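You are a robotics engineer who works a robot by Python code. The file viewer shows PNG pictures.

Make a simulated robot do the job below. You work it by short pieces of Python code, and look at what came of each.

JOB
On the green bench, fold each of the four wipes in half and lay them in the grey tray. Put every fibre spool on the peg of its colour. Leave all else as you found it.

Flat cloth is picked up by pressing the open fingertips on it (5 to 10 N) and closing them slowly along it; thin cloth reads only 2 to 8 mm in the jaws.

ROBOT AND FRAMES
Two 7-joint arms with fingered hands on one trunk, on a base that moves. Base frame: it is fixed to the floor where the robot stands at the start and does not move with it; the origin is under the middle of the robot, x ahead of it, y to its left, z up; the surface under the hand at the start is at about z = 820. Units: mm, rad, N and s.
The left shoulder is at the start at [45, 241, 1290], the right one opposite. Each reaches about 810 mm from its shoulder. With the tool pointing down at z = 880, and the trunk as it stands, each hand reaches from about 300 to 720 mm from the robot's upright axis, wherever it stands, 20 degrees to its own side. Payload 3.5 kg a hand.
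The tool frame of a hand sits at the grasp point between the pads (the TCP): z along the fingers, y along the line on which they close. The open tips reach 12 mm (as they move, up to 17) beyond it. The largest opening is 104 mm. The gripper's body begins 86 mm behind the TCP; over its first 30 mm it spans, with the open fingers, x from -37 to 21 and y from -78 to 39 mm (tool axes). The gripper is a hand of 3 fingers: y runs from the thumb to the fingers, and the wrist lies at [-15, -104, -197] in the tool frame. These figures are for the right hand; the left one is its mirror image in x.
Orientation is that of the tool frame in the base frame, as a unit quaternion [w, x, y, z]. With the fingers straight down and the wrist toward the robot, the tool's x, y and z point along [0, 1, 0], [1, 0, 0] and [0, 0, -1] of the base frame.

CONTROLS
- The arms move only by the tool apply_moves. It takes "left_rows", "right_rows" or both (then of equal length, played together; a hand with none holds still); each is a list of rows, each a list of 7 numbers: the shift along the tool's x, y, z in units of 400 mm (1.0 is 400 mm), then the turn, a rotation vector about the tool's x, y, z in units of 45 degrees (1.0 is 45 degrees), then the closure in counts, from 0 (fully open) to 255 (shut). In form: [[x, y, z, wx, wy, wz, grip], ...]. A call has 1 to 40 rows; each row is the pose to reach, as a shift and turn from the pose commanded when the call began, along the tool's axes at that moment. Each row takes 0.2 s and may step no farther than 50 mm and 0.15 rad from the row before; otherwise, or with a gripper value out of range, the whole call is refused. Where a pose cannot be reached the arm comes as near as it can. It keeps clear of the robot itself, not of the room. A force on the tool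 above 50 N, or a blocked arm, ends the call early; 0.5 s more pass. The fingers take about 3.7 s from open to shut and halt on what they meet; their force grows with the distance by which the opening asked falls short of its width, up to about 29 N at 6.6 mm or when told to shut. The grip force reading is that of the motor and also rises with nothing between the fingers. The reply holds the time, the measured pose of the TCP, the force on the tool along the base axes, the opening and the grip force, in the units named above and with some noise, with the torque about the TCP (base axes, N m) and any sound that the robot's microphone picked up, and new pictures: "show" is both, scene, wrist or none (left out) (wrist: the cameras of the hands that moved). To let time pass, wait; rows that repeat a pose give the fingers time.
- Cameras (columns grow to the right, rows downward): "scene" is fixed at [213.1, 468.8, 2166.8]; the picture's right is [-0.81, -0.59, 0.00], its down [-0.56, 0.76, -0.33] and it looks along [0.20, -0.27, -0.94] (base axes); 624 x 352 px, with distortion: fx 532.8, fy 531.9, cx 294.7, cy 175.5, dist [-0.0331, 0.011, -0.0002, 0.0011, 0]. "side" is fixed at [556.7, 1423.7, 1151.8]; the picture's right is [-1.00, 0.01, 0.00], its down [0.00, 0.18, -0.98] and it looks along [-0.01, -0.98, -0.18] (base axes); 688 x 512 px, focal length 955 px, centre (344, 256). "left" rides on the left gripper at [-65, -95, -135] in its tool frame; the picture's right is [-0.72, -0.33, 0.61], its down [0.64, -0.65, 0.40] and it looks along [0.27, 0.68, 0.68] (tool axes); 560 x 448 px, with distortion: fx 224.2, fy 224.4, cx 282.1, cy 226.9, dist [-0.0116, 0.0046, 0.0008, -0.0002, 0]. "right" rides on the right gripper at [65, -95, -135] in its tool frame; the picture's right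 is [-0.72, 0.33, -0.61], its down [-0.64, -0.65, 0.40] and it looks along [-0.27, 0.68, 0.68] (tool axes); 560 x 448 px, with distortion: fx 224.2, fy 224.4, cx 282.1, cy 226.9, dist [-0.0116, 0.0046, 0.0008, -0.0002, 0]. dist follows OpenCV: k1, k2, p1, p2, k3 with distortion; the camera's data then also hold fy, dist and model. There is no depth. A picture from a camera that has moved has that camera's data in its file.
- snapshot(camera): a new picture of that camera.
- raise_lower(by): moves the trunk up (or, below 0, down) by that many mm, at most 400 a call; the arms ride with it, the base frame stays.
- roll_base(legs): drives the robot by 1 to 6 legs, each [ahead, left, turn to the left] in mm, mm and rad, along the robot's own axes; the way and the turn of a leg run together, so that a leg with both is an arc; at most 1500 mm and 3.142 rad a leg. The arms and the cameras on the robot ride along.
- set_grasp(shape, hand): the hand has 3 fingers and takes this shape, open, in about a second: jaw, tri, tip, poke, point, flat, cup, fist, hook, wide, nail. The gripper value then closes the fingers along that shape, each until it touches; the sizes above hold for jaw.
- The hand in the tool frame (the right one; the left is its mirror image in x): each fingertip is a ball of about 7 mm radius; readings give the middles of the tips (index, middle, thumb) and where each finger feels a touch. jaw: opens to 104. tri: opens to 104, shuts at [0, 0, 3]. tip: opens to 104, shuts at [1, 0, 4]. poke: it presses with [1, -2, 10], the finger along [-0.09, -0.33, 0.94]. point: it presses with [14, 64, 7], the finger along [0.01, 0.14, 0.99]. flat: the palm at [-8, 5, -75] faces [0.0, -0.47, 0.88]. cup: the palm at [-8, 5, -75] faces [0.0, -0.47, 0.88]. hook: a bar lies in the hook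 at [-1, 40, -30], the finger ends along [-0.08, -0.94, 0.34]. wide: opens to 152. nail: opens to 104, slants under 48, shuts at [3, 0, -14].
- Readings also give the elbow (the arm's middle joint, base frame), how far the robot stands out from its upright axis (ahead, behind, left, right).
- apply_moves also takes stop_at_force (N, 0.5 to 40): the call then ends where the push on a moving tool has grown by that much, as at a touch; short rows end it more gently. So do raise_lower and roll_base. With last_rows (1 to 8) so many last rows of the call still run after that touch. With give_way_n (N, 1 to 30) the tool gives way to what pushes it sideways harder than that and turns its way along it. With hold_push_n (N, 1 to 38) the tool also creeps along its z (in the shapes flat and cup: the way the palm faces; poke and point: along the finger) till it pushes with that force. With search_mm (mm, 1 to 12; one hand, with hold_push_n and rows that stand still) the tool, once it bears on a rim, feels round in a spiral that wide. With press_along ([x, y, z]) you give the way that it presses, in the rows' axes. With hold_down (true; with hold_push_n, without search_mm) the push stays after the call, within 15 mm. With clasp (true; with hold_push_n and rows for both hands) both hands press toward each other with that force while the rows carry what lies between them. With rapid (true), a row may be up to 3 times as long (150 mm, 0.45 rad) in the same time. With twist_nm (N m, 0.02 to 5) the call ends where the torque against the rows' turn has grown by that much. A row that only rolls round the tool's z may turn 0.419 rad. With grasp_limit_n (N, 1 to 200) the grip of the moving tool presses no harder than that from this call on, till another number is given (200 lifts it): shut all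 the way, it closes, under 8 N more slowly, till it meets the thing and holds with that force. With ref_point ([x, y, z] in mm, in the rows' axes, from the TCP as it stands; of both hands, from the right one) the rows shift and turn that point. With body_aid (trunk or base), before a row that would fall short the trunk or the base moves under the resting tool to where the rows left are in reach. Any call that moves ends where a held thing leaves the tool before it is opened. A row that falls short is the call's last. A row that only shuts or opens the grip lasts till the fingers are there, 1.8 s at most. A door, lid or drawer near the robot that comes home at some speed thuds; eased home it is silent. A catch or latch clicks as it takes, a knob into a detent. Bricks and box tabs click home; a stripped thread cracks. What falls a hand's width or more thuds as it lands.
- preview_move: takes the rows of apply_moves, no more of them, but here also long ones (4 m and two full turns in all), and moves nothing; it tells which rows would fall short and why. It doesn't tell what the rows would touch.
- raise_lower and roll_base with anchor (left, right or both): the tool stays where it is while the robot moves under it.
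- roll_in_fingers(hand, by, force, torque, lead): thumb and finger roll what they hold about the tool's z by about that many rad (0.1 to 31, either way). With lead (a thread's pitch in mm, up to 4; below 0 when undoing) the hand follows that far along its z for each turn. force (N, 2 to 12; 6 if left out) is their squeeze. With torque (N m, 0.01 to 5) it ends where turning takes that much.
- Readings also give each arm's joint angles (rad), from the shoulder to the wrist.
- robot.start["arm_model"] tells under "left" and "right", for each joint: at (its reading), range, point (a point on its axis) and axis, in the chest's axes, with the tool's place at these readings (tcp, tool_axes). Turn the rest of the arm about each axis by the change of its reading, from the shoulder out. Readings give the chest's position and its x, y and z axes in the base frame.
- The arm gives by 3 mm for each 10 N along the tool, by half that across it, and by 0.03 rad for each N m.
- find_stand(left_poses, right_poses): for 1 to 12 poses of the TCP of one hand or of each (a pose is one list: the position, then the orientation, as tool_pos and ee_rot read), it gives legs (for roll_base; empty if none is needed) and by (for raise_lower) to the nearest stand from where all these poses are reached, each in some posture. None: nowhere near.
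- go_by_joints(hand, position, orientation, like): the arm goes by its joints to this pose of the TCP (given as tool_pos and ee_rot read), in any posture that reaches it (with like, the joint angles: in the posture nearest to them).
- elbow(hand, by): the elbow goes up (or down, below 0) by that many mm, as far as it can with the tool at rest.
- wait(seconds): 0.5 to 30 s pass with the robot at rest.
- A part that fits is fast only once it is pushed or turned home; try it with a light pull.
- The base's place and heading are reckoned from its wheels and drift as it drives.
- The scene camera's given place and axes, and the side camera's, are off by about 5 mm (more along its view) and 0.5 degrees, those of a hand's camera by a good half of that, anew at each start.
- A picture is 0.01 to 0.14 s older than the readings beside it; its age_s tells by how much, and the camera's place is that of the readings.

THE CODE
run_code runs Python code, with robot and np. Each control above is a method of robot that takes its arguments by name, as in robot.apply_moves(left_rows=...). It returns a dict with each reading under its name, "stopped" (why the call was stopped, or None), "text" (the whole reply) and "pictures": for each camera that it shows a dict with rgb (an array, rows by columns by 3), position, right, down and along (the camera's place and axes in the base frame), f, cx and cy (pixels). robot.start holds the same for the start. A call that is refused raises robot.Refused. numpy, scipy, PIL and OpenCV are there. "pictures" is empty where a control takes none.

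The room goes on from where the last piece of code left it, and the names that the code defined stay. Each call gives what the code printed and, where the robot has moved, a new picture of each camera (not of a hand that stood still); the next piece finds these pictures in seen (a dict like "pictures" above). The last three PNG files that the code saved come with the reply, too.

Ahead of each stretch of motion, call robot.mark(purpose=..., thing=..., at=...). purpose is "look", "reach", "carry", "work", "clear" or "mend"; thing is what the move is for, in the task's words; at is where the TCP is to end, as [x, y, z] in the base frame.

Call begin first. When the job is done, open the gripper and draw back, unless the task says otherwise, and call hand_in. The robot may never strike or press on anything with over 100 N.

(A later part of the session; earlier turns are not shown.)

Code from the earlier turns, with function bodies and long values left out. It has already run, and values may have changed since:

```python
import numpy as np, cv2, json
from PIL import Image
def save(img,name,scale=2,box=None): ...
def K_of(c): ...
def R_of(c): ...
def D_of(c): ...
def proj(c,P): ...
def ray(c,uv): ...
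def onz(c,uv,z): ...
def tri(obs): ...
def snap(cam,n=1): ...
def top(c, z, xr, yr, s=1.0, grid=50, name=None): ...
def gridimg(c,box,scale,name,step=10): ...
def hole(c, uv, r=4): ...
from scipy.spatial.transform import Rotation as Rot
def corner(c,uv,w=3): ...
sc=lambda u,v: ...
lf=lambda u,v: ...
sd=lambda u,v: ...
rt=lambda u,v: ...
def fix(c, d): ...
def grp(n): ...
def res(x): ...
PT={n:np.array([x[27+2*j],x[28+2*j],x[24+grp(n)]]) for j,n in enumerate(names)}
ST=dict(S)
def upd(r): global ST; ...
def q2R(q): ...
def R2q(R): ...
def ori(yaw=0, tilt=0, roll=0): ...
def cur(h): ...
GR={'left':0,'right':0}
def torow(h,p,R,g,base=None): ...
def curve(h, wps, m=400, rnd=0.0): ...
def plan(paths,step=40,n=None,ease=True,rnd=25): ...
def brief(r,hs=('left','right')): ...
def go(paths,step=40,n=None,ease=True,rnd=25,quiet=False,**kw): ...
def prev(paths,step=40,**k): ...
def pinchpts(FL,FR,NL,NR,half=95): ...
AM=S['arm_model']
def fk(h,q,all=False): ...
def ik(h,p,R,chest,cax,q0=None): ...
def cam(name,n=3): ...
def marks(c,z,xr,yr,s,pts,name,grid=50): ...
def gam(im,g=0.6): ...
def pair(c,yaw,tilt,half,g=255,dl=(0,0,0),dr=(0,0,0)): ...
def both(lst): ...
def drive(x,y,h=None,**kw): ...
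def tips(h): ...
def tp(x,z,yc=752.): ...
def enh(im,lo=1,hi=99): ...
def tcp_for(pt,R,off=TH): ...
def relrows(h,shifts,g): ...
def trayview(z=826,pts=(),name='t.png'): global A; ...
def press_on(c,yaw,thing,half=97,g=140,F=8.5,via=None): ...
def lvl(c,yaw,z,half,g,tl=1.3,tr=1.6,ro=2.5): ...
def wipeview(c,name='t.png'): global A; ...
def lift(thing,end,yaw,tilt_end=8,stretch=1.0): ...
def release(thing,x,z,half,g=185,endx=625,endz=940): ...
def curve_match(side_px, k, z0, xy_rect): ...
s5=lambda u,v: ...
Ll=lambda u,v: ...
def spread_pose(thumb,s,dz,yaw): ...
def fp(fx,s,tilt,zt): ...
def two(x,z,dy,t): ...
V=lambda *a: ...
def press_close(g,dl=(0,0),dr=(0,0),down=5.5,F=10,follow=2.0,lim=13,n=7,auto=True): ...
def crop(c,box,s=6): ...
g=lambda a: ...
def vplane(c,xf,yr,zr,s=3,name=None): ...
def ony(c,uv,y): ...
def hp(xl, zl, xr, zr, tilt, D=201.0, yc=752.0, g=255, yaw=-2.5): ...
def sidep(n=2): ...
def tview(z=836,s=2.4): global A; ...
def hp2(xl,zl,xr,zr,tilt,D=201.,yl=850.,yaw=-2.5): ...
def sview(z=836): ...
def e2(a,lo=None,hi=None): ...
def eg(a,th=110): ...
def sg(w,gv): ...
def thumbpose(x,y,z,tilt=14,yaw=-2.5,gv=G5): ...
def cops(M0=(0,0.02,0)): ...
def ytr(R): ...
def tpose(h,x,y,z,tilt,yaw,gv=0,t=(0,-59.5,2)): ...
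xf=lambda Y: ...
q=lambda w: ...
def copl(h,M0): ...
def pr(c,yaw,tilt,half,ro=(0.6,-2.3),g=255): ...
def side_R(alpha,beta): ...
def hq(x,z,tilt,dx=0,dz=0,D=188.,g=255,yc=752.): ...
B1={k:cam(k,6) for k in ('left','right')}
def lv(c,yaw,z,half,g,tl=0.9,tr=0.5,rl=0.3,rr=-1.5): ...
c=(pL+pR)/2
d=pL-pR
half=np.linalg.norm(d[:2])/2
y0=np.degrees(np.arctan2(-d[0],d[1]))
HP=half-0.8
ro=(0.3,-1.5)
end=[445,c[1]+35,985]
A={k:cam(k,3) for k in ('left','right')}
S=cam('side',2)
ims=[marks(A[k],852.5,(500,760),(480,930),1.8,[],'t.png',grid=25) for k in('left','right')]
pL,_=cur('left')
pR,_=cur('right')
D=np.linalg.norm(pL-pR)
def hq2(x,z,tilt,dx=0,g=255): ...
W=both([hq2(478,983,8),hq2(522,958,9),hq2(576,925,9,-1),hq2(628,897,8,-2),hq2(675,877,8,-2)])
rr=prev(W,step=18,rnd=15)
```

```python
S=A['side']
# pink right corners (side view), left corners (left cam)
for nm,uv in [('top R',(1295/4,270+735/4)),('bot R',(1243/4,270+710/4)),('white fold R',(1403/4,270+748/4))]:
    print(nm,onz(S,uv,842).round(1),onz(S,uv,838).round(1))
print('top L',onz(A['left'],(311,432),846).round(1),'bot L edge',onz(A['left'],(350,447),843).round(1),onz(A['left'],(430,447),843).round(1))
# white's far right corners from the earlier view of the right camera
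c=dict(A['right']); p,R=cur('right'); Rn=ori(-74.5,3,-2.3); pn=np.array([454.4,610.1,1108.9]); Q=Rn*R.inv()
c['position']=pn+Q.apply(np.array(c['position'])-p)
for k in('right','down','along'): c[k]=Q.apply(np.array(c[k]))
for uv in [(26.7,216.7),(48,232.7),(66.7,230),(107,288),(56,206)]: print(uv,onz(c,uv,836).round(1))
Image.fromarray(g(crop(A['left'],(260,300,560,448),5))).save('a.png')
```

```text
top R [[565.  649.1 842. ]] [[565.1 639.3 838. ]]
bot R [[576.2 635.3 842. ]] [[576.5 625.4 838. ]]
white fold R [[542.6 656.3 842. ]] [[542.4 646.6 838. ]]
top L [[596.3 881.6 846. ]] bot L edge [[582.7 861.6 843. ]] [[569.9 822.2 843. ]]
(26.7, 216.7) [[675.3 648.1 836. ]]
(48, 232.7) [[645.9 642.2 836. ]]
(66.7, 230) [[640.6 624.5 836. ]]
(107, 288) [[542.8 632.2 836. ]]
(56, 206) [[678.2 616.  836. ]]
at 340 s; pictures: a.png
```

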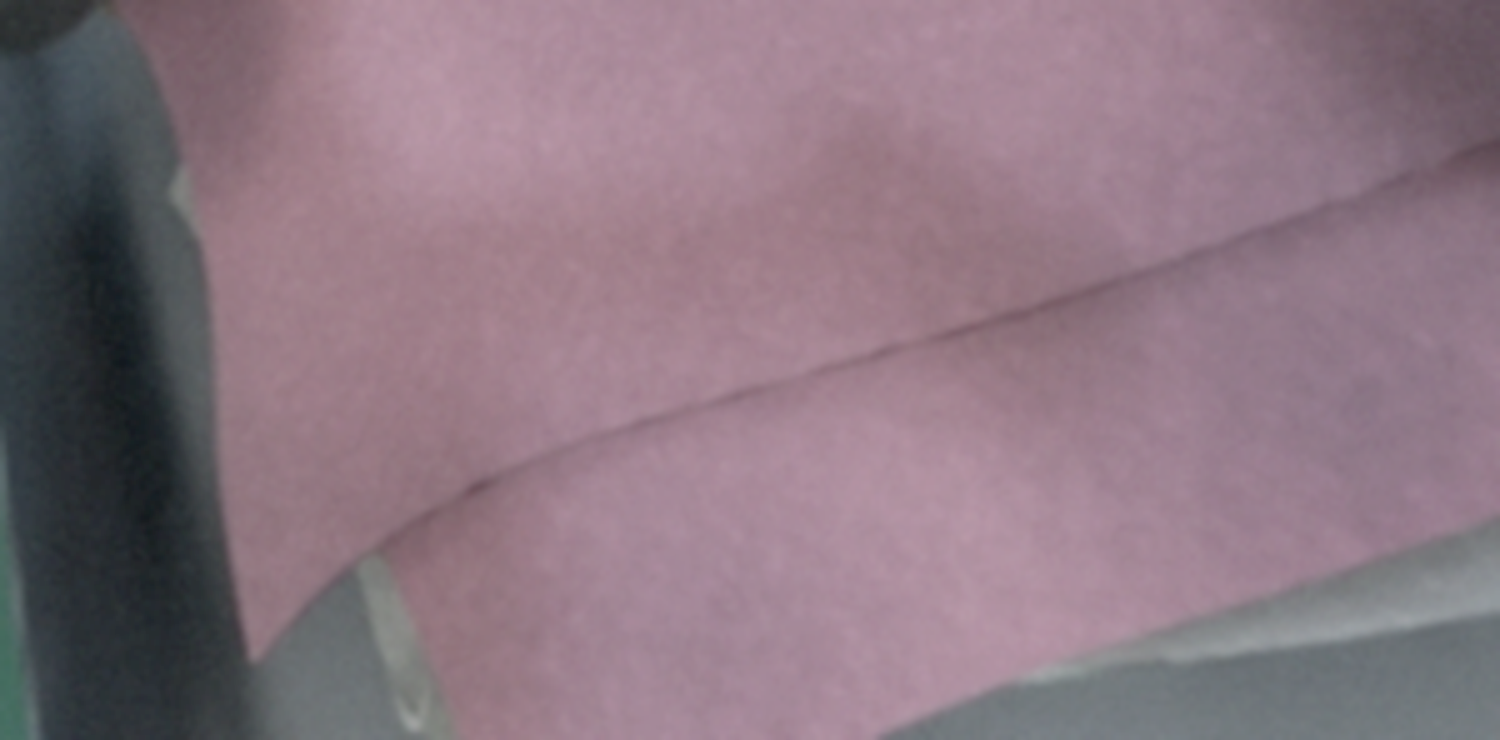

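```python
robot.mark(purpose='clear',thing='pink wipe',at=[590.,747.,965.])
gg=192; GR.update(left=gg,right=gg)
rr,_=plan(both([hq2(675,910,9,-2,g=gg),hq2(658,942,9,-1,g=gg-10),hq2(580,965,8,0,g=gg-60)]),step=26,rnd=12)
pre_=[[0,0,0,0,0,0,gg]]
r=upd(robot.apply_moves(left_rows=pre_+rr['left_rows'],right_rows=pre_+rr['right_rows'])); brief(r); GR.update(left=gg-60,right=gg-60)
tview(848)
```

```text
t 343.4 stopped None base [31.4, 727.5, 0.004]
  left [584.2, 842.5, 964.8] F [0.2, 0.7, -0.2] open 48.6 gf 0.0 tips [[-6.7, 32.4, 3.9], [10.6, 31.6, 3.2], [0.7, -33.6, 2.7]] elb [278.0, 1072.0, 1090.0]
  right [576.1, 652.7, 965.0] F [0.3, 0.7, -0.2] open 48.6 gf 0.1 tips [[6.4, 31.0, 4.2], [-11.1, 32.1, 4.2], [0.7, -31.6, 2.6]] elb [363.0, 399.0, 1242.0]
  > left joints allow a turn about the tool's z of: [2.269, -2.094]
  > right joints allow a turn about the tool's z of: [1.92, -1.047]
at 343 s; pictures: scene, right, left, side, a.png, b.png, t.png
```

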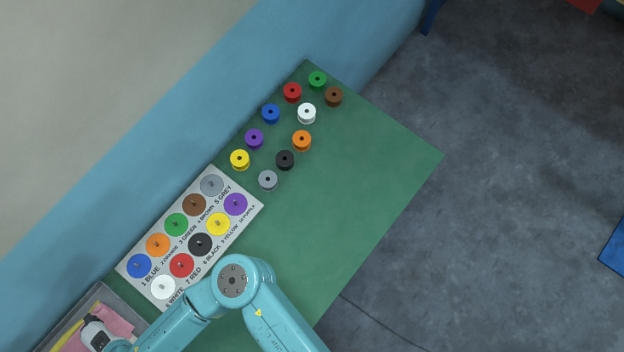

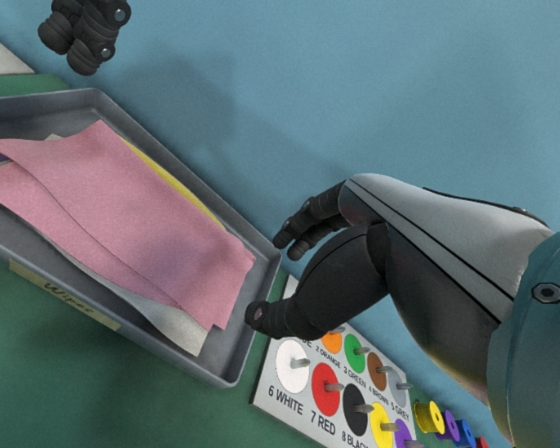

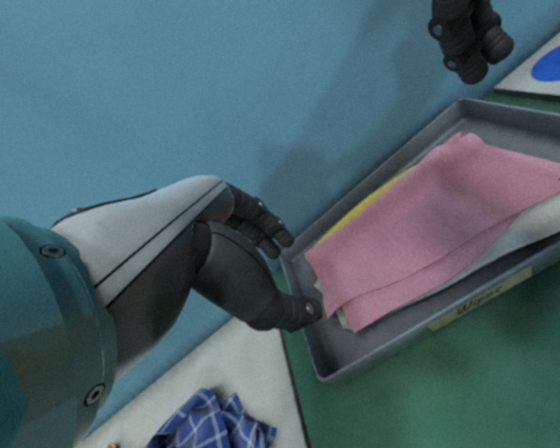

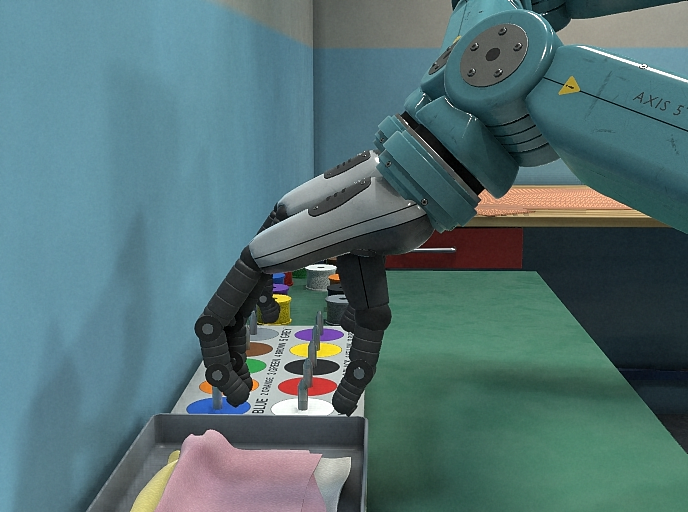

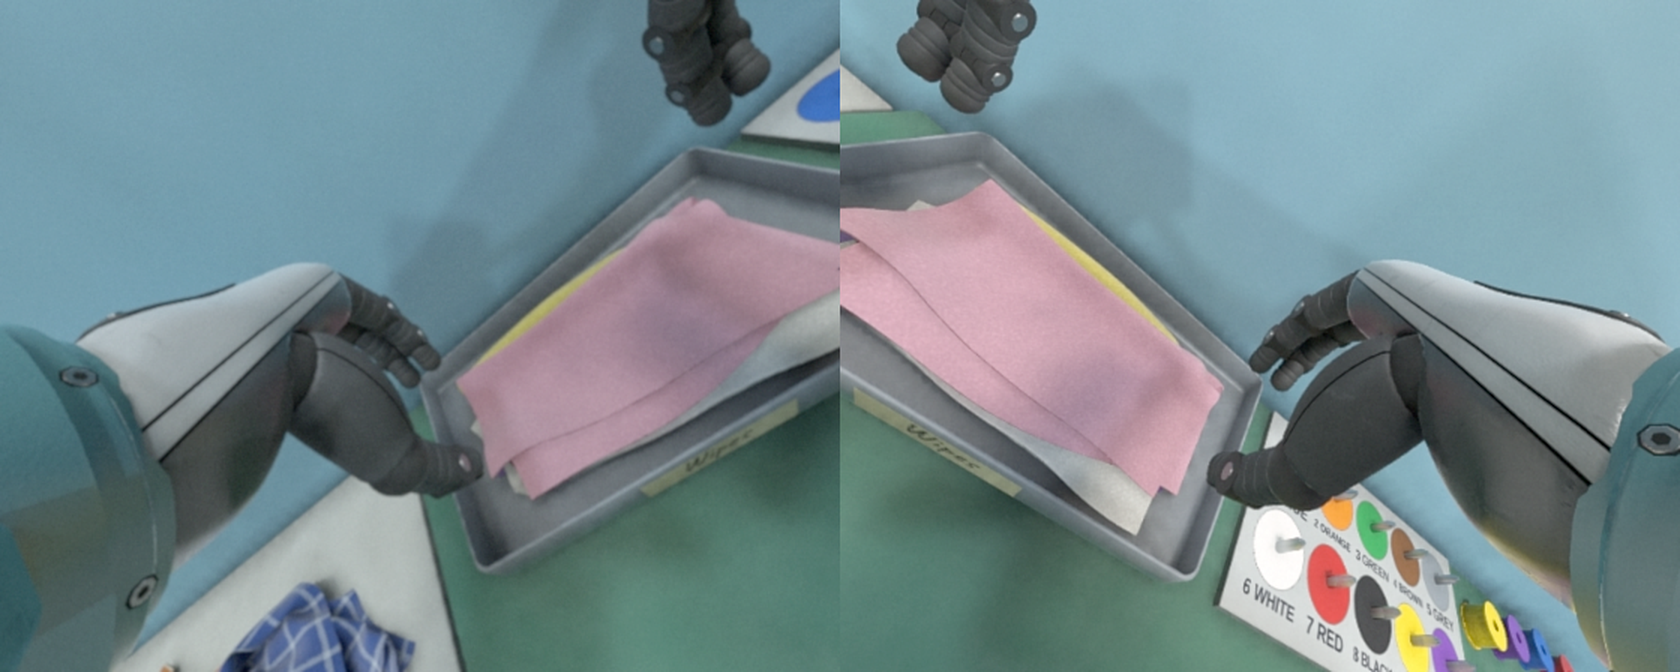

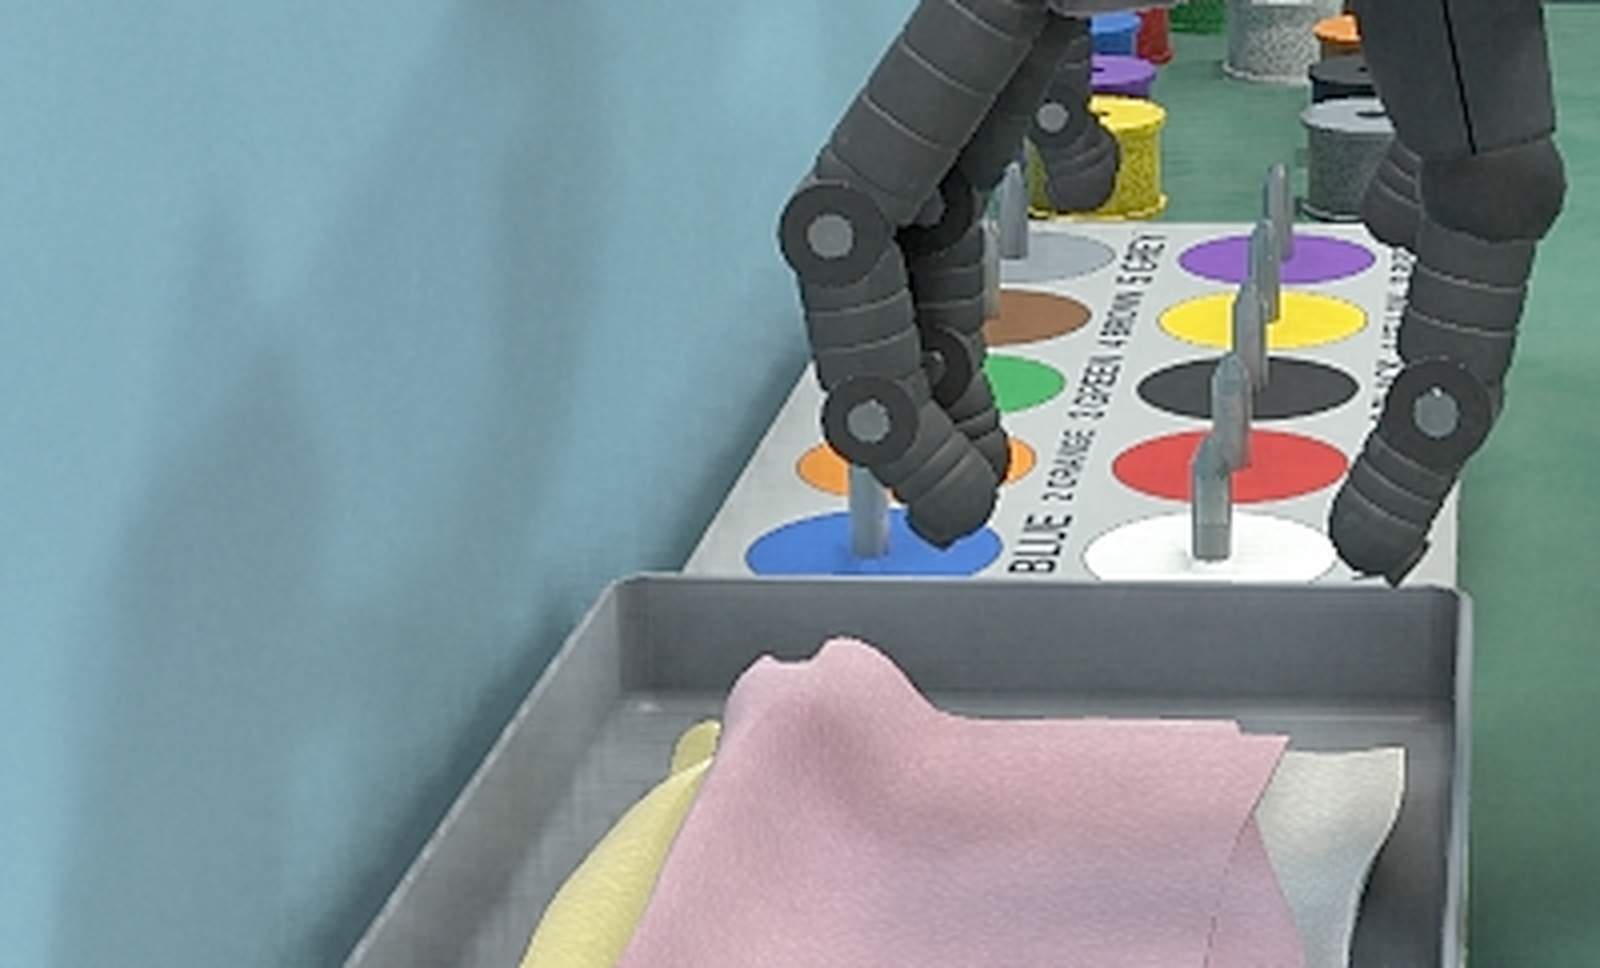

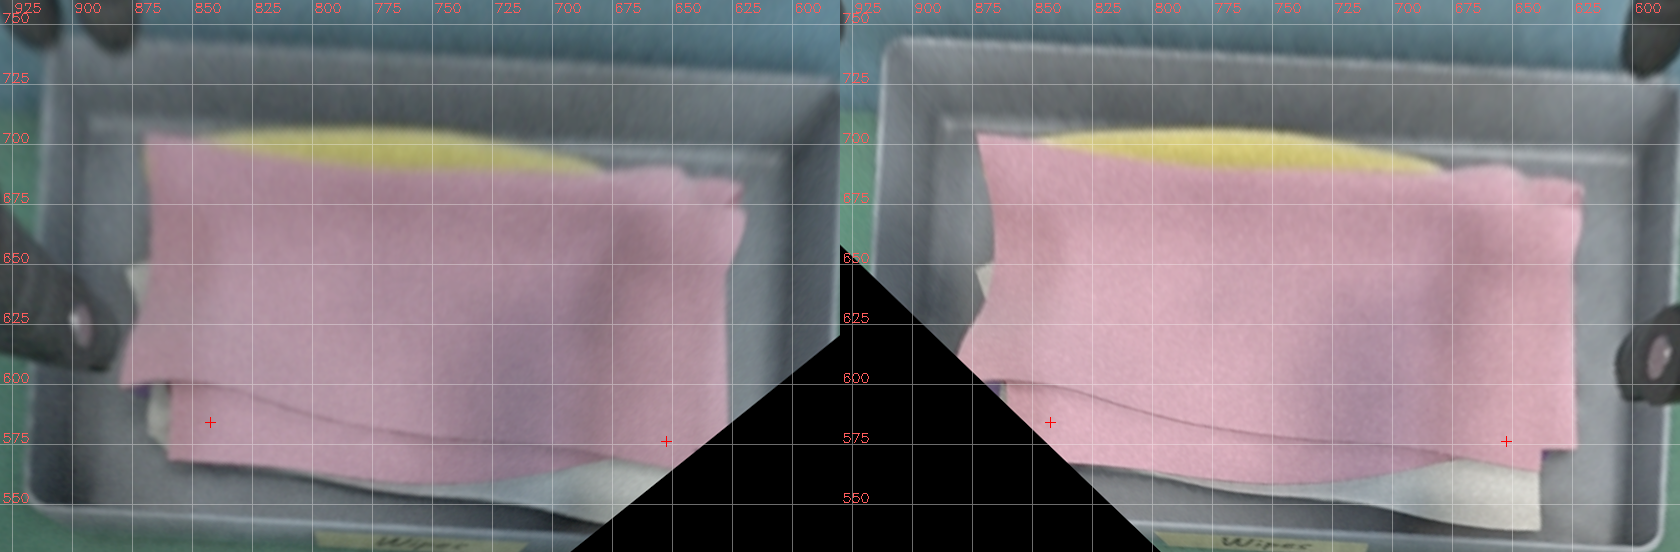

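```python
print(ST['robot x, y, heading'],ST['chest position'],ST['chest axes'],ST['right_joint angles'],ST['stands out'])
SP0={k[2:]:np.array(v[:2]) for k,v in PT.items() if k.startswith('s_')}
PG0=dict(blue=(673.6,513),orange=(670.6,443.5),green=(667.5,374),brown=(664.3,304.5),grey=(661,235),white=(590,516.5),red=(586.8,447),black=(583.6,377.5),yellow=(580.4,308),purple=(577.2,238.8))
PG0={k:np.array(v,float) for k,v in PG0.items()}
wallx=lambda y: 704.5+(y-190)*0.0445
def handpts(span):
    # spheres (x,y,z,r) of the right hand for a given distance between the tip centres
    s=span/2; e=s-31
    fin=[(s,4,7),(42.9+.85*e,-7.4-.15*e,7),(51.3+.5*e,-34.8-.3*e,8.8),(24,-80,11.5)]
    th=[(-s,3,7.5),(-40.3-.8*e,-16.8,8.2),(-43.5-.5*e,-52,12),(-35,-88,17)]
    P=[]
    for xs,ch in(((6,7,9,12),fin),((-11,-11,-11,-11),fin),((0,0,0,2),th)):
        C=np.array([(x,)+c for x,c in zip(xs,ch)],float)
        for a,b in zip(C[:-1],C[1:]):
            for t in np.linspace(0,1,5): P.append(a+(b-a)*t)
    P+= [(x,y,z,14) for x in(-15,8) for y,z in((22,-92),(-5,-105),(-35,-112))]
    P+= [(-10,-68,-150,46),(-15,-104,-197,50),(65,-98,-142,26)]
    return np.array(P,float)
def clear(p,R,span,spools,pegs,off=(0,0),det=False):
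    H=handpts(span); Q=p+R.apply(H[:,:3]); r=H[:,3]
    d={'wall':np.min(wallx(Q[:,1]-off[1])+off[0]-Q[:,0]-r)}
    def cyl(c,rad,top):
        dr=np.maximum(np.linalg.norm(Q[:,:2]-c,axis=1)-rad,0); dz=np.maximum(Q[:,2]-top,0); return np.min(np.hypot(dr,dz)-r)
    for k,(c,top_) in spools.items(): d['s_'+k]=cyl(c,25.5,top_)
    for k,c in pegs.items(): d['p_'+k]=cyl(c,5,864)
    k=min(d,key=d.get); return (round(d[k],1),k) if not det else d
def chest_for(bx,by,h,dz=0):
    Rz=Rot.from_euler('z',h); return np.array([bx,by,1290.6+dz])+Rz.apply([25,0.7,0]),(Rz*Rot.from_euler('y',0.0692)).as_matrix().T
def wristd(p,R,bx,by,h):
    sh=np.array([bx,by,1290.])+Rot.from_euler('z',h).apply([45,-241,0]); return np.linalg.norm(p+R.apply([-15,-104,-197])-sh)
for lam in (15,25,32):
  print('lean',lam)
  for nm,c,z in (('blue spool',SP0['blue'],839),('red spool',SP0['red'],839),('green spool',SP0['green'],839),('blue peg',PG0['blue'],847),('grey peg',PG0['grey'],847)):
    out=[]
    for phi in (30,45,60,70,80,90):
        R=ori(phi,0,-lam); p=np.r_[c,z]
        out.append('%d:%5.1f/%d'%(phi,clear(p,R,80 if 'spool' in nm else 72,{}, {})[0],wristd(p,R,10,316,np.radians(30))))
    print('  ',nm,out)
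```

```text
[31.4, 727.5, 0.004] [55.7, 729.0, 1290.3] [[0.9975, 0.0091, -0.0699], [-0.0091, 1.0, 0.0001], [0.0699, 0.0005, 0.9976]] [1.506, 0.401, -1.874, 1.707, 0.557, -1.246, 1.682] [620.0, 240.0, 410.0, 400.0]
lean 15
   blue spool ['30:-20.2/490', '45:-11.1/507', '60: -1.5/529', '70:  6.1/545', '80: 12.5/562', '90: 16.4/579']
   red spool ['30:-15.7/521', '45: -6.6/542', '60:  3.0/566', '70: 10.6/583', '80: 16.9/600', '90: 20.9/617']
   green spool ['30: 16.2/538', '45: 25.2/560', '60: 34.8/586', '70: 42.4/603', '80: 48.8/620', '90: 52.7/636']
   blue peg ['30: -9.6/591', '45: -0.8/581', '60:  9.0/579', '70: 16.0/582', '80: 22.0/589', '90: 25.4/598']
   grey peg ['30: -9.4/464', '45: -0.6/468', '60:  9.2/478', '70: 16.2/490', '80: 22.3/503', '90: 25.6/518']
lean 25
   blue spool ['30:-16.8/473', '45: -9.6/485', '60:  0.3/505', '70:  6.1/521', '80: 12.5/539', '90: 19.3/558']
   red spool ['30:-12.3/501', '45: -5.1/518', '60:  4.8/541', '70: 10.6/559', '80: 16.9/578', '90: 23.8/598']
   green spool ['30: 19.5/515', '45: 26.8/536', '60: 36.7/562', '70: 42.4/581', '80: 48.8/600', '90: 55.7/619']
   blue peg ['30: -6.0/603', '45:  1.6/583', '60: 10.7/572', '70: 16.3/569', '80: 22.0/571', '90: 28.2/577']
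   grey peg ['30: -5.8/462', '45:  1.8/457', '60: 10.9/461', '70: 16.6/469', '80: 22.3/480', '90: 28.4/494']
lean 32
   blue spool ['30:-16.0/465', '45: -8.4/474', '60:  0.6/492', '70:  6.3/508', '80: 12.7/526', '90: 19.6/547']
   red spool ['30:-11.5/490', '45: -3.9/505', '60:  5.1/528', '70: 10.8/546', '80: 17.2/566', '90: 24.0/588']
   green spool ['30: 20.4/502', '45: 28.0/522', '60: 36.9/548', '70: 42.6/568', '80: 49.0/589', '90: 55.9/611']
   blue peg ['30: -4.2/613', '45:  2.7/588', '60: 11.5/570', '70: 16.5/564', '80: 22.2/562', '90: 28.4/565']
   grey peg ['30: -4.0/464', '45:  2.9/453', '60: 11.7/453', '70: 16.8/458', '80: 22.5/467', '90: 28.7/481']
at 343 s; pictures: none, as the robot has not moved
```

```python
q=np.array(ST['right_joint angles']); q2=q.copy(); q2[3]=0.03
pts=fk('right',q2,all=True)[2]; print('max',np.linalg.norm(pts[5]-pts[1]),[np.round(x) for x in AM['right']['point']])
rg=np.array(AM['right']['range'])
key=[('blue s',SP0['blue'],839,75),('red s',SP0['red'],839,70),('green s',SP0['green'],839,40),('brown s',SP0['brown'],839,10),('grey s',SP0['grey'],839,20),('blue p',PG0['blue'],847,70),('blue p hi',PG0['blue'],895,70),('grey p',PG0['grey'],847,65),('white p',PG0['white'],847,50),('purple p',PG0['purple'],847,45)]
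for hd,by in ((30,320),(35,310),(40,295)):
    ch,cax=chest_for(10,by,np.radians(hd)); print('heading',hd,by)
    for nm,c,z,phi in key:
        R=ori(phi,0,-24); p=np.r_[c,z]; qq,e=ik('right',p,R,ch,cax,q)
        print('  %-10s'%nm,'err %.1f'%e,'d %d'%wristd(p,R,10,by,np.radians(hd)),qq.round(2),'marg %.2f'%np.min(np.minimum(qq-rg[:,0],rg[:,1]-qq)))
poses=[list(map(float,np.r_[c+[0,-18],z]))+list(map(float,R2q(ori(phi,0,-24)))) for nm,c,z,phi in key]
r=robot.find_stand(right_poses=poses); print(r['text'])
```

```text
max 580.8157175898748 [array([  20., -174.,    0.]), array([  20., -240.,    0.]), array([  57., -295.,  -62.]), array([ 170., -411., -201.]), array([ 223., -346., -158.]), array([ 278., -205.,  -45.]), array([ 314., -205.,  -87.])]
heading 30 320
  blue s     err 0.0 d 534 [ 1.05  1.34 -1.95  1.02  0.27  0.54  0.55] marg 0.62
  red s      err 0.0 d 564 [ 0.86  1.3  -1.94  0.7   0.45  0.79  0.51] marg 0.62
  green s    err 0.0 d 533 [ 0.89  1.49 -2.04  1.03  1.04  0.42  0.29] marg 0.52
  brown s    err 0.0 d 453 [ 1.2   1.66 -2.26  1.56 -0.29 -0.47  1.89] marg 0.30
  grey s     err 0.0 d 369 [ 1.34  1.13 -2.24  1.97  0.14 -1.18  1.63] marg 0.33
  blue p     err 0.0 d 568 [ 1.3   0.18 -1.99  0.65  1.12 -0.34  0.17] marg 0.58
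  blue p hi  err 0.0 d 548 [ 1.45  0.27 -2.08  0.9   1.05 -0.41  0.36] marg 0.49
  grey p     err 0.0 d 466 [ 1.49  0.98 -2.28  1.49  0.04 -0.3   1.19] marg 0.28
  white p    err 0.0 d 526 [ 1.37  0.18 -2.08  1.1   0.6  -0.86  1.13] marg 0.48
  purple p   err 0.0 d 393 [ 1.44  0.98 -2.26  1.86  0.1  -0.91  1.39] marg 0.30
heading 35 310
  blue s     err 0.0 d 524 [ 1.    1.44 -1.99  1.09  0.47  0.54  0.39] marg 0.58
  red s      err 0.0 d 556 [ 0.78  1.4  -2.    0.8   0.67  0.79  0.38] marg 0.57
  green s    err 0.0 d 526 [ 0.96  1.54 -2.27  1.08  1.3   0.51  0.14] marg 0.30
  brown s    err 0.0 d 447 [ 1.22  1.74 -2.36  1.59 -0.39 -0.5   2.03] marg 0.21
  grey s     err 0.0 d 358 [ 1.31  1.22 -2.24  2.02  0.11 -1.21  1.68] marg 0.33
  blue p     err 0.0 d 555 [ 1.49  0.19 -2.57  0.83  0.9  -0.19  0.97] marg 0.00
  blue p hi  err 0.0 d 534 [ 1.55  0.35 -2.27  1.02  0.93 -0.38  0.68] marg 0.29
  grey p     err 0.0 d 452 [ 1.46  1.1  -2.25  1.56  0.01 -0.34  1.19] marg 0.31
  white p    err 0.0 d 514 [ 1.38  0.27 -2.09  1.18  0.58 -0.9   1.2 ] marg 0.48
  purple p   err 0.0 d 381 [ 1.41  1.08 -2.26  1.92  0.07 -0.95  1.43] marg 0.31
heading 40 295
  blue s     err 0.0 d 514 [ 1.03  1.52 -2.13  1.17  0.71  0.55  0.22] marg 0.44
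  red s      err 0.0 d 547 [ 0.76  1.47 -2.13  0.89  0.92  0.82  0.24] marg 0.44
  green s    err 0.0 d 519 [ 2.21  2.19 -2.57  1.14 -0.93  0.36  1.52] marg 0.00
  brown s    err 0.0 d 439 [ 1.2   1.8  -2.43  1.63 -0.47 -0.56  2.16] marg 0.14
  grey s     err 0.0 d 348 [ 1.27  1.29 -2.24  2.06  0.09 -1.25  1.74] marg 0.33
  blue p     err 0.0 d 544 [ 1.48  0.34 -2.42  0.93  0.75 -0.29  1.  ] marg 0.15
  blue p hi  err 0.0 d 523 [ 1.58  0.44 -2.32  1.11  0.82 -0.4   0.84] marg 0.25
  grey p     err 0.0 d 441 [ 1.42  1.21 -2.22  1.62 -0.02 -0.39  1.21] marg 0.35
  white p    err 0.0 d 506 [ 1.39  0.36 -2.09  1.24  0.56 -0.94  1.25] marg 0.47
  purple p   err 0.0 d 370 [ 1.38  1.16 -2.25  1.97  0.05 -0.99  1.46] marg 0.32
legs: [[75.0, -375.0, 0.0], [0.0, 0.0, 0.262]]
by: -100.0
at 343 s; pictures: scene, side
```

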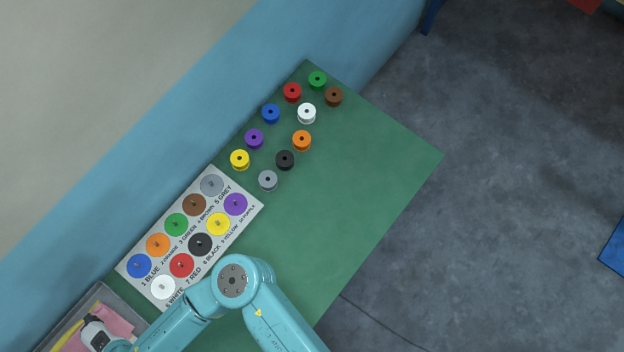

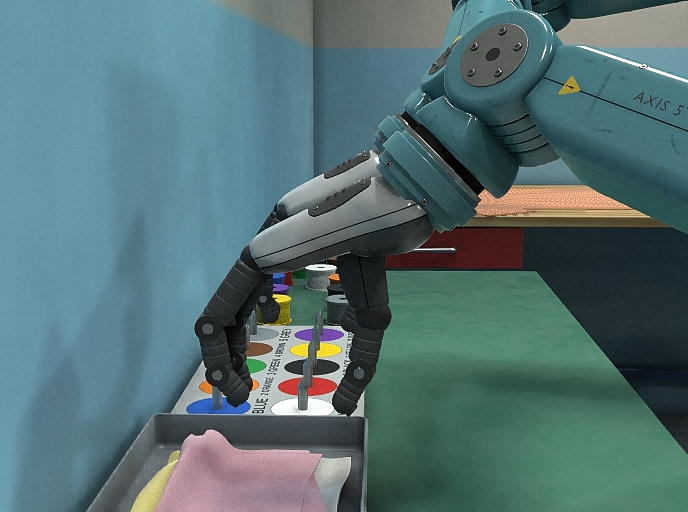

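```python
bx,by,bh=ST['robot x, y, heading']; th=np.radians(33)-bh
D=Rot.from_euler('z',-bh).apply([16-bx,300-by,0]); v=Rot.from_euler('z',-th/2).apply(D)*(th/2)/np.sin(th/2); print(v,th)
robot.mark(purpose='reach',thing='fibre spools',at=[515.,535.,965.])
r=upd(robot.roll_base(legs=[[float(v[0]),float(v[1]),float(th)]])); brief(r)
print(ytr(cur('right')[1]),ytr(cur('left')[1]),ST['chest position'],ST['stands out'])
```

```text
[-138.87843797 -410.82540653    0.        ] 0.5719586531581288
t 346.4 stopped None base [20.2, 296.1, 0.573]
  left [429.6, 687.1, 965.1] F [-0.5, 0.5, -0.5] open 48.8 gf 0.1 tips [[-6.7, 32.4, 3.9], [10.6, 31.6, 3.2], [0.7, -33.6, 2.7]] elb [49.0, 719.0, 1090.0]
  right [523.7, 522.8, 964.6] F [-0.2, 0.7, 0.5] open 48.6 gf 0.1 tips [[6.0, 32.8, 4.2], [-11.1, 32.1, 4.2], [0.7, -31.6, 2.6]] elb [479.0, 195.0, 1242.0]
[29.78  7.97 -1.62] [29.71  7.64  0.32] [42.8, 309.7, 1290.3] [620.0, 240.0, 410.0, 400.0]
at 346 s; pictures: scene, right, left, side
```

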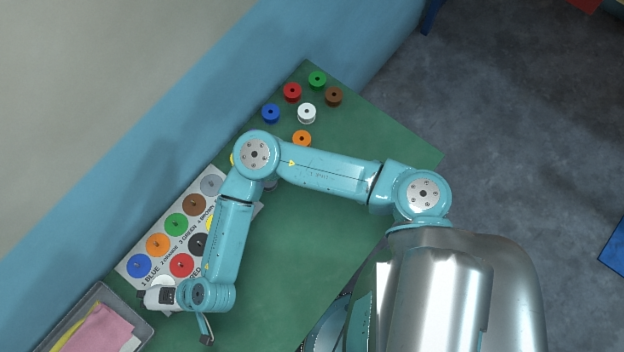

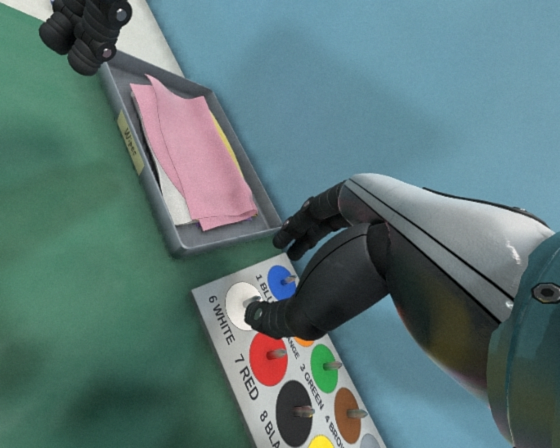

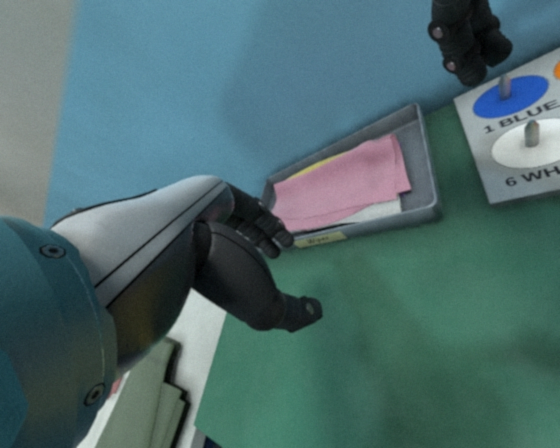

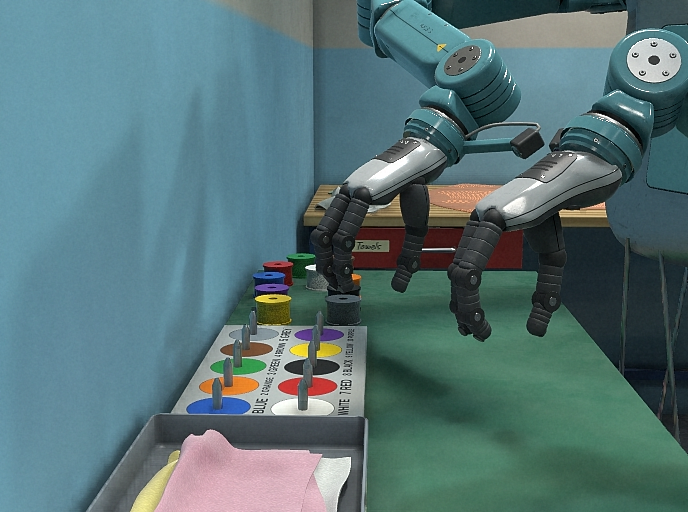

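```python
from scipy.optimize import least_squares
from scipy.ndimage import map_coordinates, gaussian_filter1d
def samp(c,P):
    uv=proj(c,P); im=c['rgb'].astype(float)
    ok=(uv[:,0]>1)&(uv[:,0]<im.shape[1]-2)&(uv[:,1]>1)&(uv[:,1]<im.shape[0]-2)&((P-np.array(c['position']))@np.array(c['along'])>20)
    return np.stack([map_coordinates(im[...,k],[uv[:,1],uv[:,0]],order=1,mode='nearest') for k in range(3)],1),ok
def disc(c,ctr,z=828.,rad=31.5,w=5.,it=3):
    ctr=np.array(ctr,float)[:2]
    for k in range(it):
        an=np.radians(np.arange(0,360,4)); rs=np.arange(rad-w,rad+w+.01,0.25)
        U=np.c_[np.cos(an),np.sin(an)]; P=(ctr+U[:,None,:]*rs[None,:,None]).reshape(-1,2)
        col,ok=samp(c,np.c_[P,np.full(len(P),z)]); col=col.reshape(len(an),len(rs),3); ok=ok.reshape(len(an),len(rs)).all(1)
        if ok.sum()<25: return None
        gr=np.linalg.norm(gaussian_filter1d(col,2.5,axis=1,order=1,mode='nearest'),axis=2); j=gr.argmax(1)
        ok&=(j>1)&(j<len(rs)-2)&(gr.max(1)>0.6)
        if ok.sum()<25: return None
        rr_=[]
        for i in np.where(ok)[0]:
            ww=np.clip(gr[i]-0.6*gr[i].max(),0,None); ww[np.abs(np.arange(len(rs))-j[i])>8]=0; rr_.append((ww*rs).sum()/ww.sum())
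        E=ctr+U[ok]*np.array(rr_)[:,None]
        s=least_squares(lambda x:np.r_[np.linalg.norm(E-x[:2],axis=1)-x[2],(x[2]-rad)*0.5],np.r_[ctr,rad],loss='cauchy',f_scale=0.35); ctr=s.x[:2]; w=max(w*0.65,2.6)
    inl=np.abs(s.fun[:-1])<0.7
    return ctr,s.x[2],inl.sum()
res={}
for k in('left','right'):
    for nm,p0 in PG0.items():
        o=disc(B1[k],p0+[0,-10.3])
        if o is not None: print(k,nm,o[0].round(2),round(o[1],2),o[2]); res[k,nm]=o
```

```text
left blue [673.68 501.42] 31.48 51
left orange [670.38 432.16] 31.48 90
left green [667.14 362.95] 31.62 90
left brown [663.89 293.78] 31.51 89
left grey [660.68 224.62] 32.16 88
left white [590.26 505.36] 30.86 82
left red [586.74 436.05] 31.44 90
left black [583.44 366.95] 31.33 90
left yellow [580.17 297.8 ] 31.22 90
left purple [576.9  228.68] 31.7 50
right blue [673.78 502.62] 31.79 88
right orange [670.51 433.3 ] 31.86 87
right green [667.22 364.04] 31.88 90
right brown [663.94 294.67] 31.83 90
right grey [660.66 225.29] 32.24 90
right red [586.78 437.29] 31.75 63
right black [583.48 368.  ] 31.6 90
right yellow [580.15 298.69] 31.51 90
right purple [576.88 229.18] 31.91 90
at 346 s; pictures: none, as the robot has not moved
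```

```python
names=[['blue','orange','green','brown','grey'],['white','red','black','yellow','purple']]
LOC={names[i][j]:np.array([41.92*(1-2*i),69.38*(2-j)]) for i in range(2) for j in range(5)}
def pegs_of(B):
    c,s=np.cos(B[2]),np.sin(B[2]); return {k:np.array([B[0]+c*v[0]-s*v[1],B[1]+s*v[0]+c*v[1]]) for k,v in LOC.items()}
def fitboard(c,B,use=None,verbose=True,nmin=45):
    G=pegs_of(B); obs={}
    for k in (use or G):
        o=disc(c,G[k])
        if o is not None and o[2]>=nmin and abs(o[1]-31.6)<0.8: obs[k]=o
    if len(obs)<2: 
        print('few',{k:(o[0]-G[k]).round(2) for k,o in obs.items()}); return None
    s=least_squares(lambda x:np.concatenate([(pegs_of(x)[k]-o[0])*o[2]/90 for k,o in obs.items()]),B,loss='soft_l1',f_scale=0.4)
    if verbose: print('board',s.x[:2].round(2),np.degrees(s.x[2]).round(2),{k:list((o[0]-pegs_of(s.x)[k]).round(1)) for k,o in obs.items()})
    return s.x
A={k:cam(k,4) for k in('left','right')}
pr_=onz(A['right'],(268,359),828)[0]; pk=onz(A['right'],(295,413),828)[0]; print(pr_,pk,onz(A['left'],(535,143),828))
yaw=np.radians(-2.7); B=np.r_[pk[:2]+41.92*np.array([np.cos(yaw),np.sin(yaw)]),yaw]
B=fitboard(A['right'],B); Bl=fitboard(A['left'],B,nmin=35)
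ims=[marks(A[k],828,(500,740),(260,590),3,list(pegs_of(B).values()),'t.png',grid=25) for k in('left','right')]
Image.fromarray(np.vstack(ims)).save('t.png')
```

```text
[584.83180828 431.98366454 828.        ] [583.68832745 362.5232743  828.        ] [[591.42018117 501.62976026 828.        ]]
board [626.64 362.02] -3.35 {'blue': [np.float64(-0.1), np.float64(1.5)], 'green': [np.float64(0.2), np.float64(-0.2)], 'brown': [np.float64(-0.0), np.float64(-0.5)], 'white': [np.float64(0.0), np.float64(0.6)], 'red': [np.float64(-0.1), np.float64(0.1)], 'black': [np.float64(-0.1), np.float64(-0.2)]}
few {'blue': array([-0.17, -0.27])}
at 346 s; pictures: t.png
```

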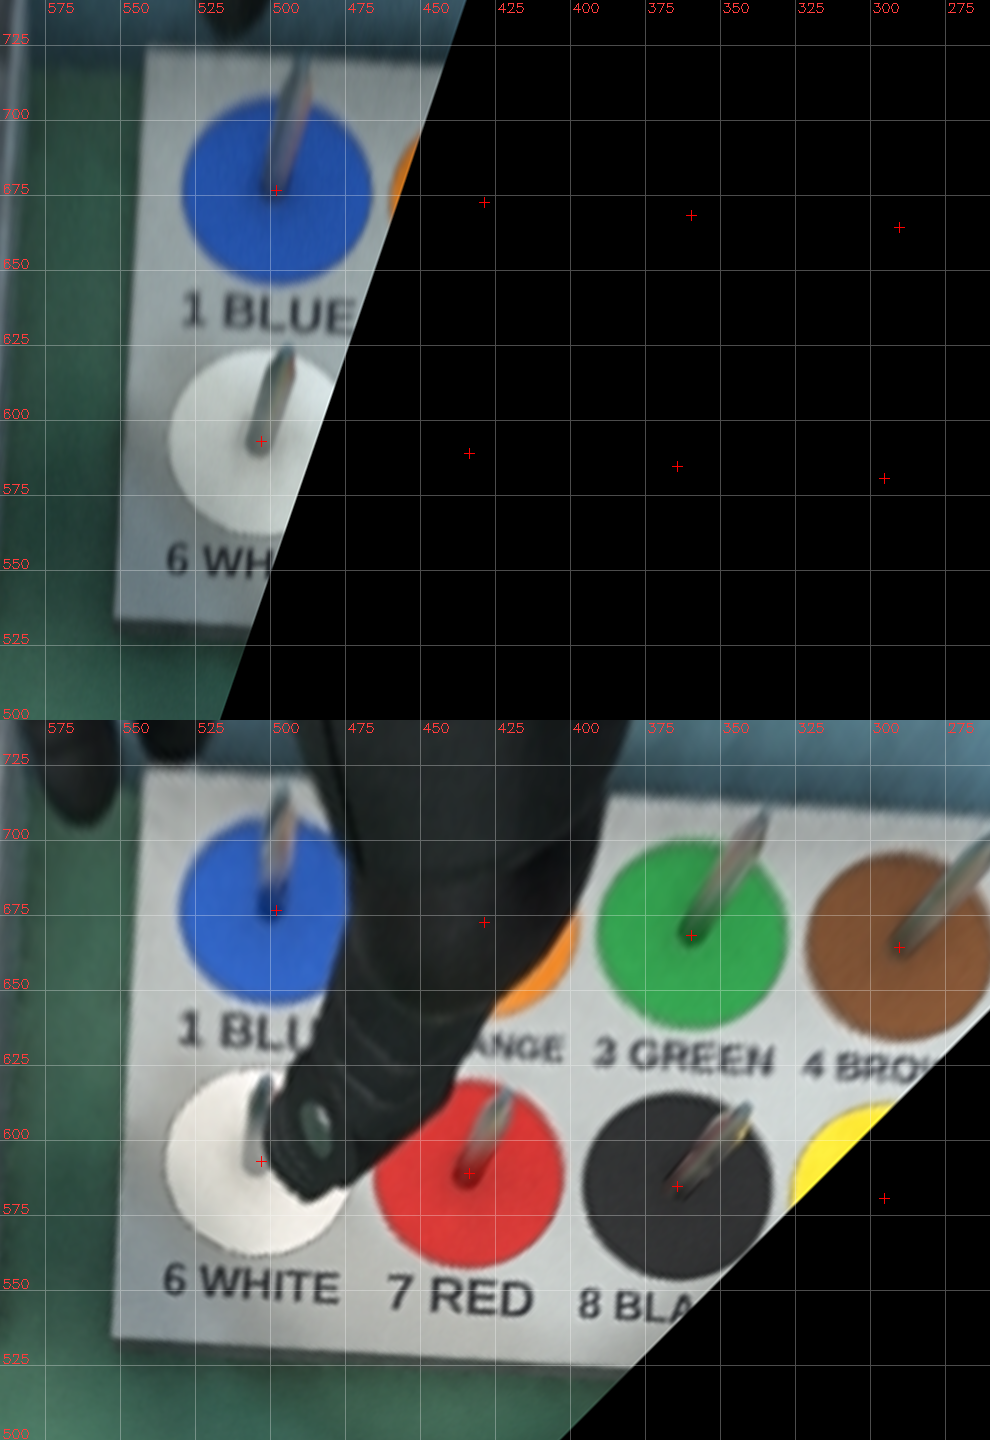

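```python
def w2p(p): return B[:2]+Rot.from_euler('z',B[2]-np.radians(-2.42)).apply([p[0]-625.1,p[1]-378.1,0])[:2]
SP={k:w2p(v) for k,v in SP0.items()}; PG=pegs_of(B)
wallx=lambda y: B[0]+41.92+46.5-(y-B[1]+2.5)*np.tan(B[2])
print({k:v.round(1) for k,v in SP.items()}); print(wallx(190),wallx(500))
LAM=24.; ZP=842.; BASE=ST['robot x, y, heading']
def best(c,z,span,spools,pegs,dmax=566):
    out=[]
    for phi in range(-10,95,5):
        R=ori(phi,0,-LAM); p=np.r_[c,z]; cl=clear(p,R,span,spools,pegs); d=wristd(p,R,*BASE)
        if d<dmax: out.append((phi,cl[0],cl[1],int(d)))
    return out
def sim(order,verbose=True):
    on={k:(SP[k],852.5) for k in SP}; put={}; worst=99
    for k in order:
        del on[k]
        a=best(SP[k],ZP,80,{**on,**put},{j:PG[j] for j in PG if j not in put})
        b=best(PG[k],ZP+8.5,73,put,{j:PG[j] for j in PG if j!=k and j not in put})
        put[k]=(PG[k],860.5)
        fa=lambda L:' '.join('%d:%.0f'%(x[0],x[1]) for x in L if x[1]>=min(6,max(y[1] for y in L)-1))
        if verbose: print(k,'\n   pick',fa(a),'\n   put ',fa(b))
sim(['grey','brown','green','orange','blue','purple','yellow','black','red','white'])
```

```text
{'black': array([540.7,  52. ]), 'blue': array([653.9, -37.4]), 'brown': array([ 541.6, -183. ]), 'green': array([ 607.9, -196.7]), 'grey': array([542.9, 125.2]), 'orange': array([537.5, -21.2]), 'purple': array([645.1,  50.8]), 'red': array([ 644.1, -126.2]), 'white': array([574.1, -96.8]), 'yellow': array([639.7, 121.5])}
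705.1317041709915 723.2819748758823
grey 
   pick -10:11 -5:13 0:14 5:14 10:14 15:15 20:17 25:19 30:22 35:24 40:21 45:18 50:14 55:11 60:8 
   put  55:8 80:8 85:9 90:8
brown 
   pick 40:8 45:6 60:6 65:8 70:10 75:9 80:9 85:10 90:12 
   put  55:8
green 
   pick -10:8 -5:9 0:10 5:11 10:13 15:10 20:6 
   put  55:8
orange 
   pick -10:25 -5:28 0:32 5:35 10:31 15:28 20:24 25:19 30:15 35:10 40:6 
   put  55:8
blue 
   pick 65:5 
   put  55:9 60:6
purple 
   pick 45:6 
   put  20:7 25:10 30:13 35:16 40:19 45:15 50:11 55:8 80:8 85:9 90:8
yellow 
   pick 30:8 35:11 40:13 45:13 50:12 55:11 60:11 65:12 70:13 75:16 80:16 85:17 90:18 
   put  20:7 25:10 30:13 35:16 40:18 45:14 50:11 55:8
black 
   pick -10:89 -5:91 0:92 5:93 10:94 15:96 20:98 25:95 30:92 35:89 40:87 45:85 50:84 55:84 60:84 65:85 70:86 75:83 80:80 85:78 90:75 
   put  20:7 25:10 30:13 35:16 40:18 45:14 50:11 55:8
red 
   pick 60:7 65:10 70:13 75:16 80:19 
   put  20:7 25:10 30:13 35:16 40:18 45:14 50:11 55:8
white 
   pick -10:47 -5:49 0:50 5:51 10:52 15:54 20:56 25:59 30:61 35:64 40:66 45:69 50:72 55:75 60:79 65:82 70:85 75:88 80:91 85:94 90:98 
   put  20:7 25:10 30:13 35:16 40:18 45:14 50:12 55:9 60:6
at 346 s; pictures: none, as the robot has not moved
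```

```python
PH=list(range(-10,95,5)); K=list(SP)
def table(c,z,span,kind,k):
    T={}
    for phi in PH:
        R=ori(phi,0,-LAM); p=np.r_[c,z]
        if wristd(p,R,*BASE)>568: continue
        if kind=='pick': T[phi]=clear(p,R,span,{j:(SP[j],852.5) for j in K if j!=k},{},det=True)
        else: T[phi]=clear(p,R,span,{j:(PG[j],860.5) for j in K if j!=k},{j:PG[j] for j in K if j!=k},det=True)
    return T
TPk={k:table(SP[k],ZP,80,'pick',k) for k in K}; TPt={k:table(PG[k],ZP+8.5,73,'put',k) for k in K}
def ev(order):
    done=set(); out=[]
    for k in order:
        a={ph:min([d['wall']]+[d['s_'+j] for j in K if j!=k and j not in done]) for ph,d in TPk[k].items()}
        b={ph:min([d['wall']]+[d['s_'+j] if j in done else d['p_'+j] for j in K if j!=k]) for ph,d in TPt[k].items()}
        pb=max(b,key=lambda ph:min(b[ph],14)-0.01*abs(ph-55)); pa=max(a,key=lambda ph:min(a[ph],13)-0.01*abs(ph-pb))
        out.append((k,pa,round(a[pa],1),pb,round(b[pb],1))); done.add(k)
    return out
def score(o):
    e=ev(o); v=np.array([[x[2],x[4]] for x in e]).ravel(); return -np.sum(np.exp(-np.minimum(v,14)/2.5))
rng=np.random.default_rng(0); bestl=[]
for t in range(12):
    o=list(rng.permutation(K)); s=score(o)
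    for it in range(500):
        o2=o[:]; i,j=rng.integers(0,10,2); o2.insert(j,o2.pop(i)); s2=score(o2)
        if s2>=s: o,s=o2,s2
    bestl.append((s,o))
bestl.sort(key=lambda x:-x[0])
for s,o in bestl[:3]: print(round(s,3),[(str(a),b,float(c),d,float(e)) for a,b,c,d,e in ev(o)])
```

```text
-0.247 [('yellow', 45, 15.9, 45, 15.2), ('purple', 60, 16.3, 25, 15.8), ('grey', 50, 14.4, 85, 9.3), ('black', 45, 17.3, 45, 14.4), ('brown', 90, 11.8, 55, 8.0), ('green', 10, 12.6, 55, 8.0), ('orange', 55, 39.1, 55, 8.0), ('blue', 75, 11.3, 55, 8.8), ('red', 75, 16.0, 45, 14.4), ('white', 45, 68.8, 45, 14.4)]
-0.247 [('yellow', 45, 15.9, 45, 15.2), ('purple', 60, 16.3, 25, 15.8), ('grey', 50, 14.4, 85, 9.3), ('black', 45, 17.3, 45, 14.4), ('brown', 90, 11.8, 55, 8.0), ('green', 10, 12.6, 55, 8.0), ('orange', 55, 39.1, 55, 8.0), ('blue', 75, 11.3, 55, 8.8), ('red', 75, 16.0, 45, 14.4), ('white', 45, 68.8, 45, 14.4)]
-0.247 [('yellow', 45, 15.9, 45, 15.2), ('purple', 60, 16.3, 25, 15.8), ('grey', 50, 14.4, 85, 9.3), ('brown', 90, 11.8, 55, 8.0), ('black', 45, 17.3, 45, 14.4), ('green', 10, 12.6, 55, 8.0), ('orange', 55, 39.1, 55, 8.0), ('blue', 75, 11.3, 55, 8.8), ('red', 75, 16.0, 45, 14.4), ('white', 45, 68.8, 45, 14.4)]
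at 346 s; pictures: none, as the robot has not moved
```

```python
AX=np.array([-1.5,0,3.5])
def gpose(c,z,phi,ax=None):
    R=ori(phi,0,-LAM); o=R.apply(AX if ax is None else ax); return np.array([c[0]-o[0],c[1]-o[1],z]),R
GO=95
p,R=gpose(SP['yellow'],895,45)
W={'right':[([575,300,945],ori(38,4,-14),110),(p+[0,15,10],R,GO),(p,R,GO)]}
rr=prev(W,step=42,rnd=25)
if 'short' not in rr['text']:
    robot.mark(purpose='reach',thing='yellow fibre spool',at=list(map(float,gpose(SP['yellow'],ZP,45)[0])))
    r=go(W,step=42,rnd=25); print(ytr(cur('right')[1]),ST['right_joint angles'])
    C=cam('right',4)
    Bn=fitboard(C,B)
    marks(C,852.3,(480,720),(-60,330),3.5,list(SP.values()),'t.png',grid=25)
```

```text
14 rows: every row is in reach
right fingertips at the last pose, as now bent (base frame): [[658.0, 149.0, 889.0], [669.0, 138.0, 896.0], [616.0, 100.0, 892.0]]
t 349.6 stopped None base [20.3, 295.8, 0.573]
  right [638.2, 123.6, 895.0] F [-0.1, 0.5, -0.4] open 63.4 gf 0.0 tips [[5.8, 38.8, 4.0], [-10.6, 39.4, 4.2], [-0.1, -39.7, 3.6]] elb [410.0, -88.0, 1262.9]
  > right joints allow a turn about the tool's z of: [2.443, -0.349]
[ 45.18   0.13 -23.93] [1.506, 1.395, -2.168, 1.881, 0.213, -0.644, 1.045]
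board [626.6  363.43] -3.35 {'orange': [np.float64(0.2), np.float64(0.3)], 'green': [np.float64(0.1), np.float64(0.3)], 'brown': [np.float64(0.1), np.float64(-0.0)], 'yellow': [np.float64(-0.1), np.float64(-0.0)], 'purple': [np.float64(-0.2), np.float64(-0.4)]}
at 350 s; pictures: scene, right, side, t.png
```

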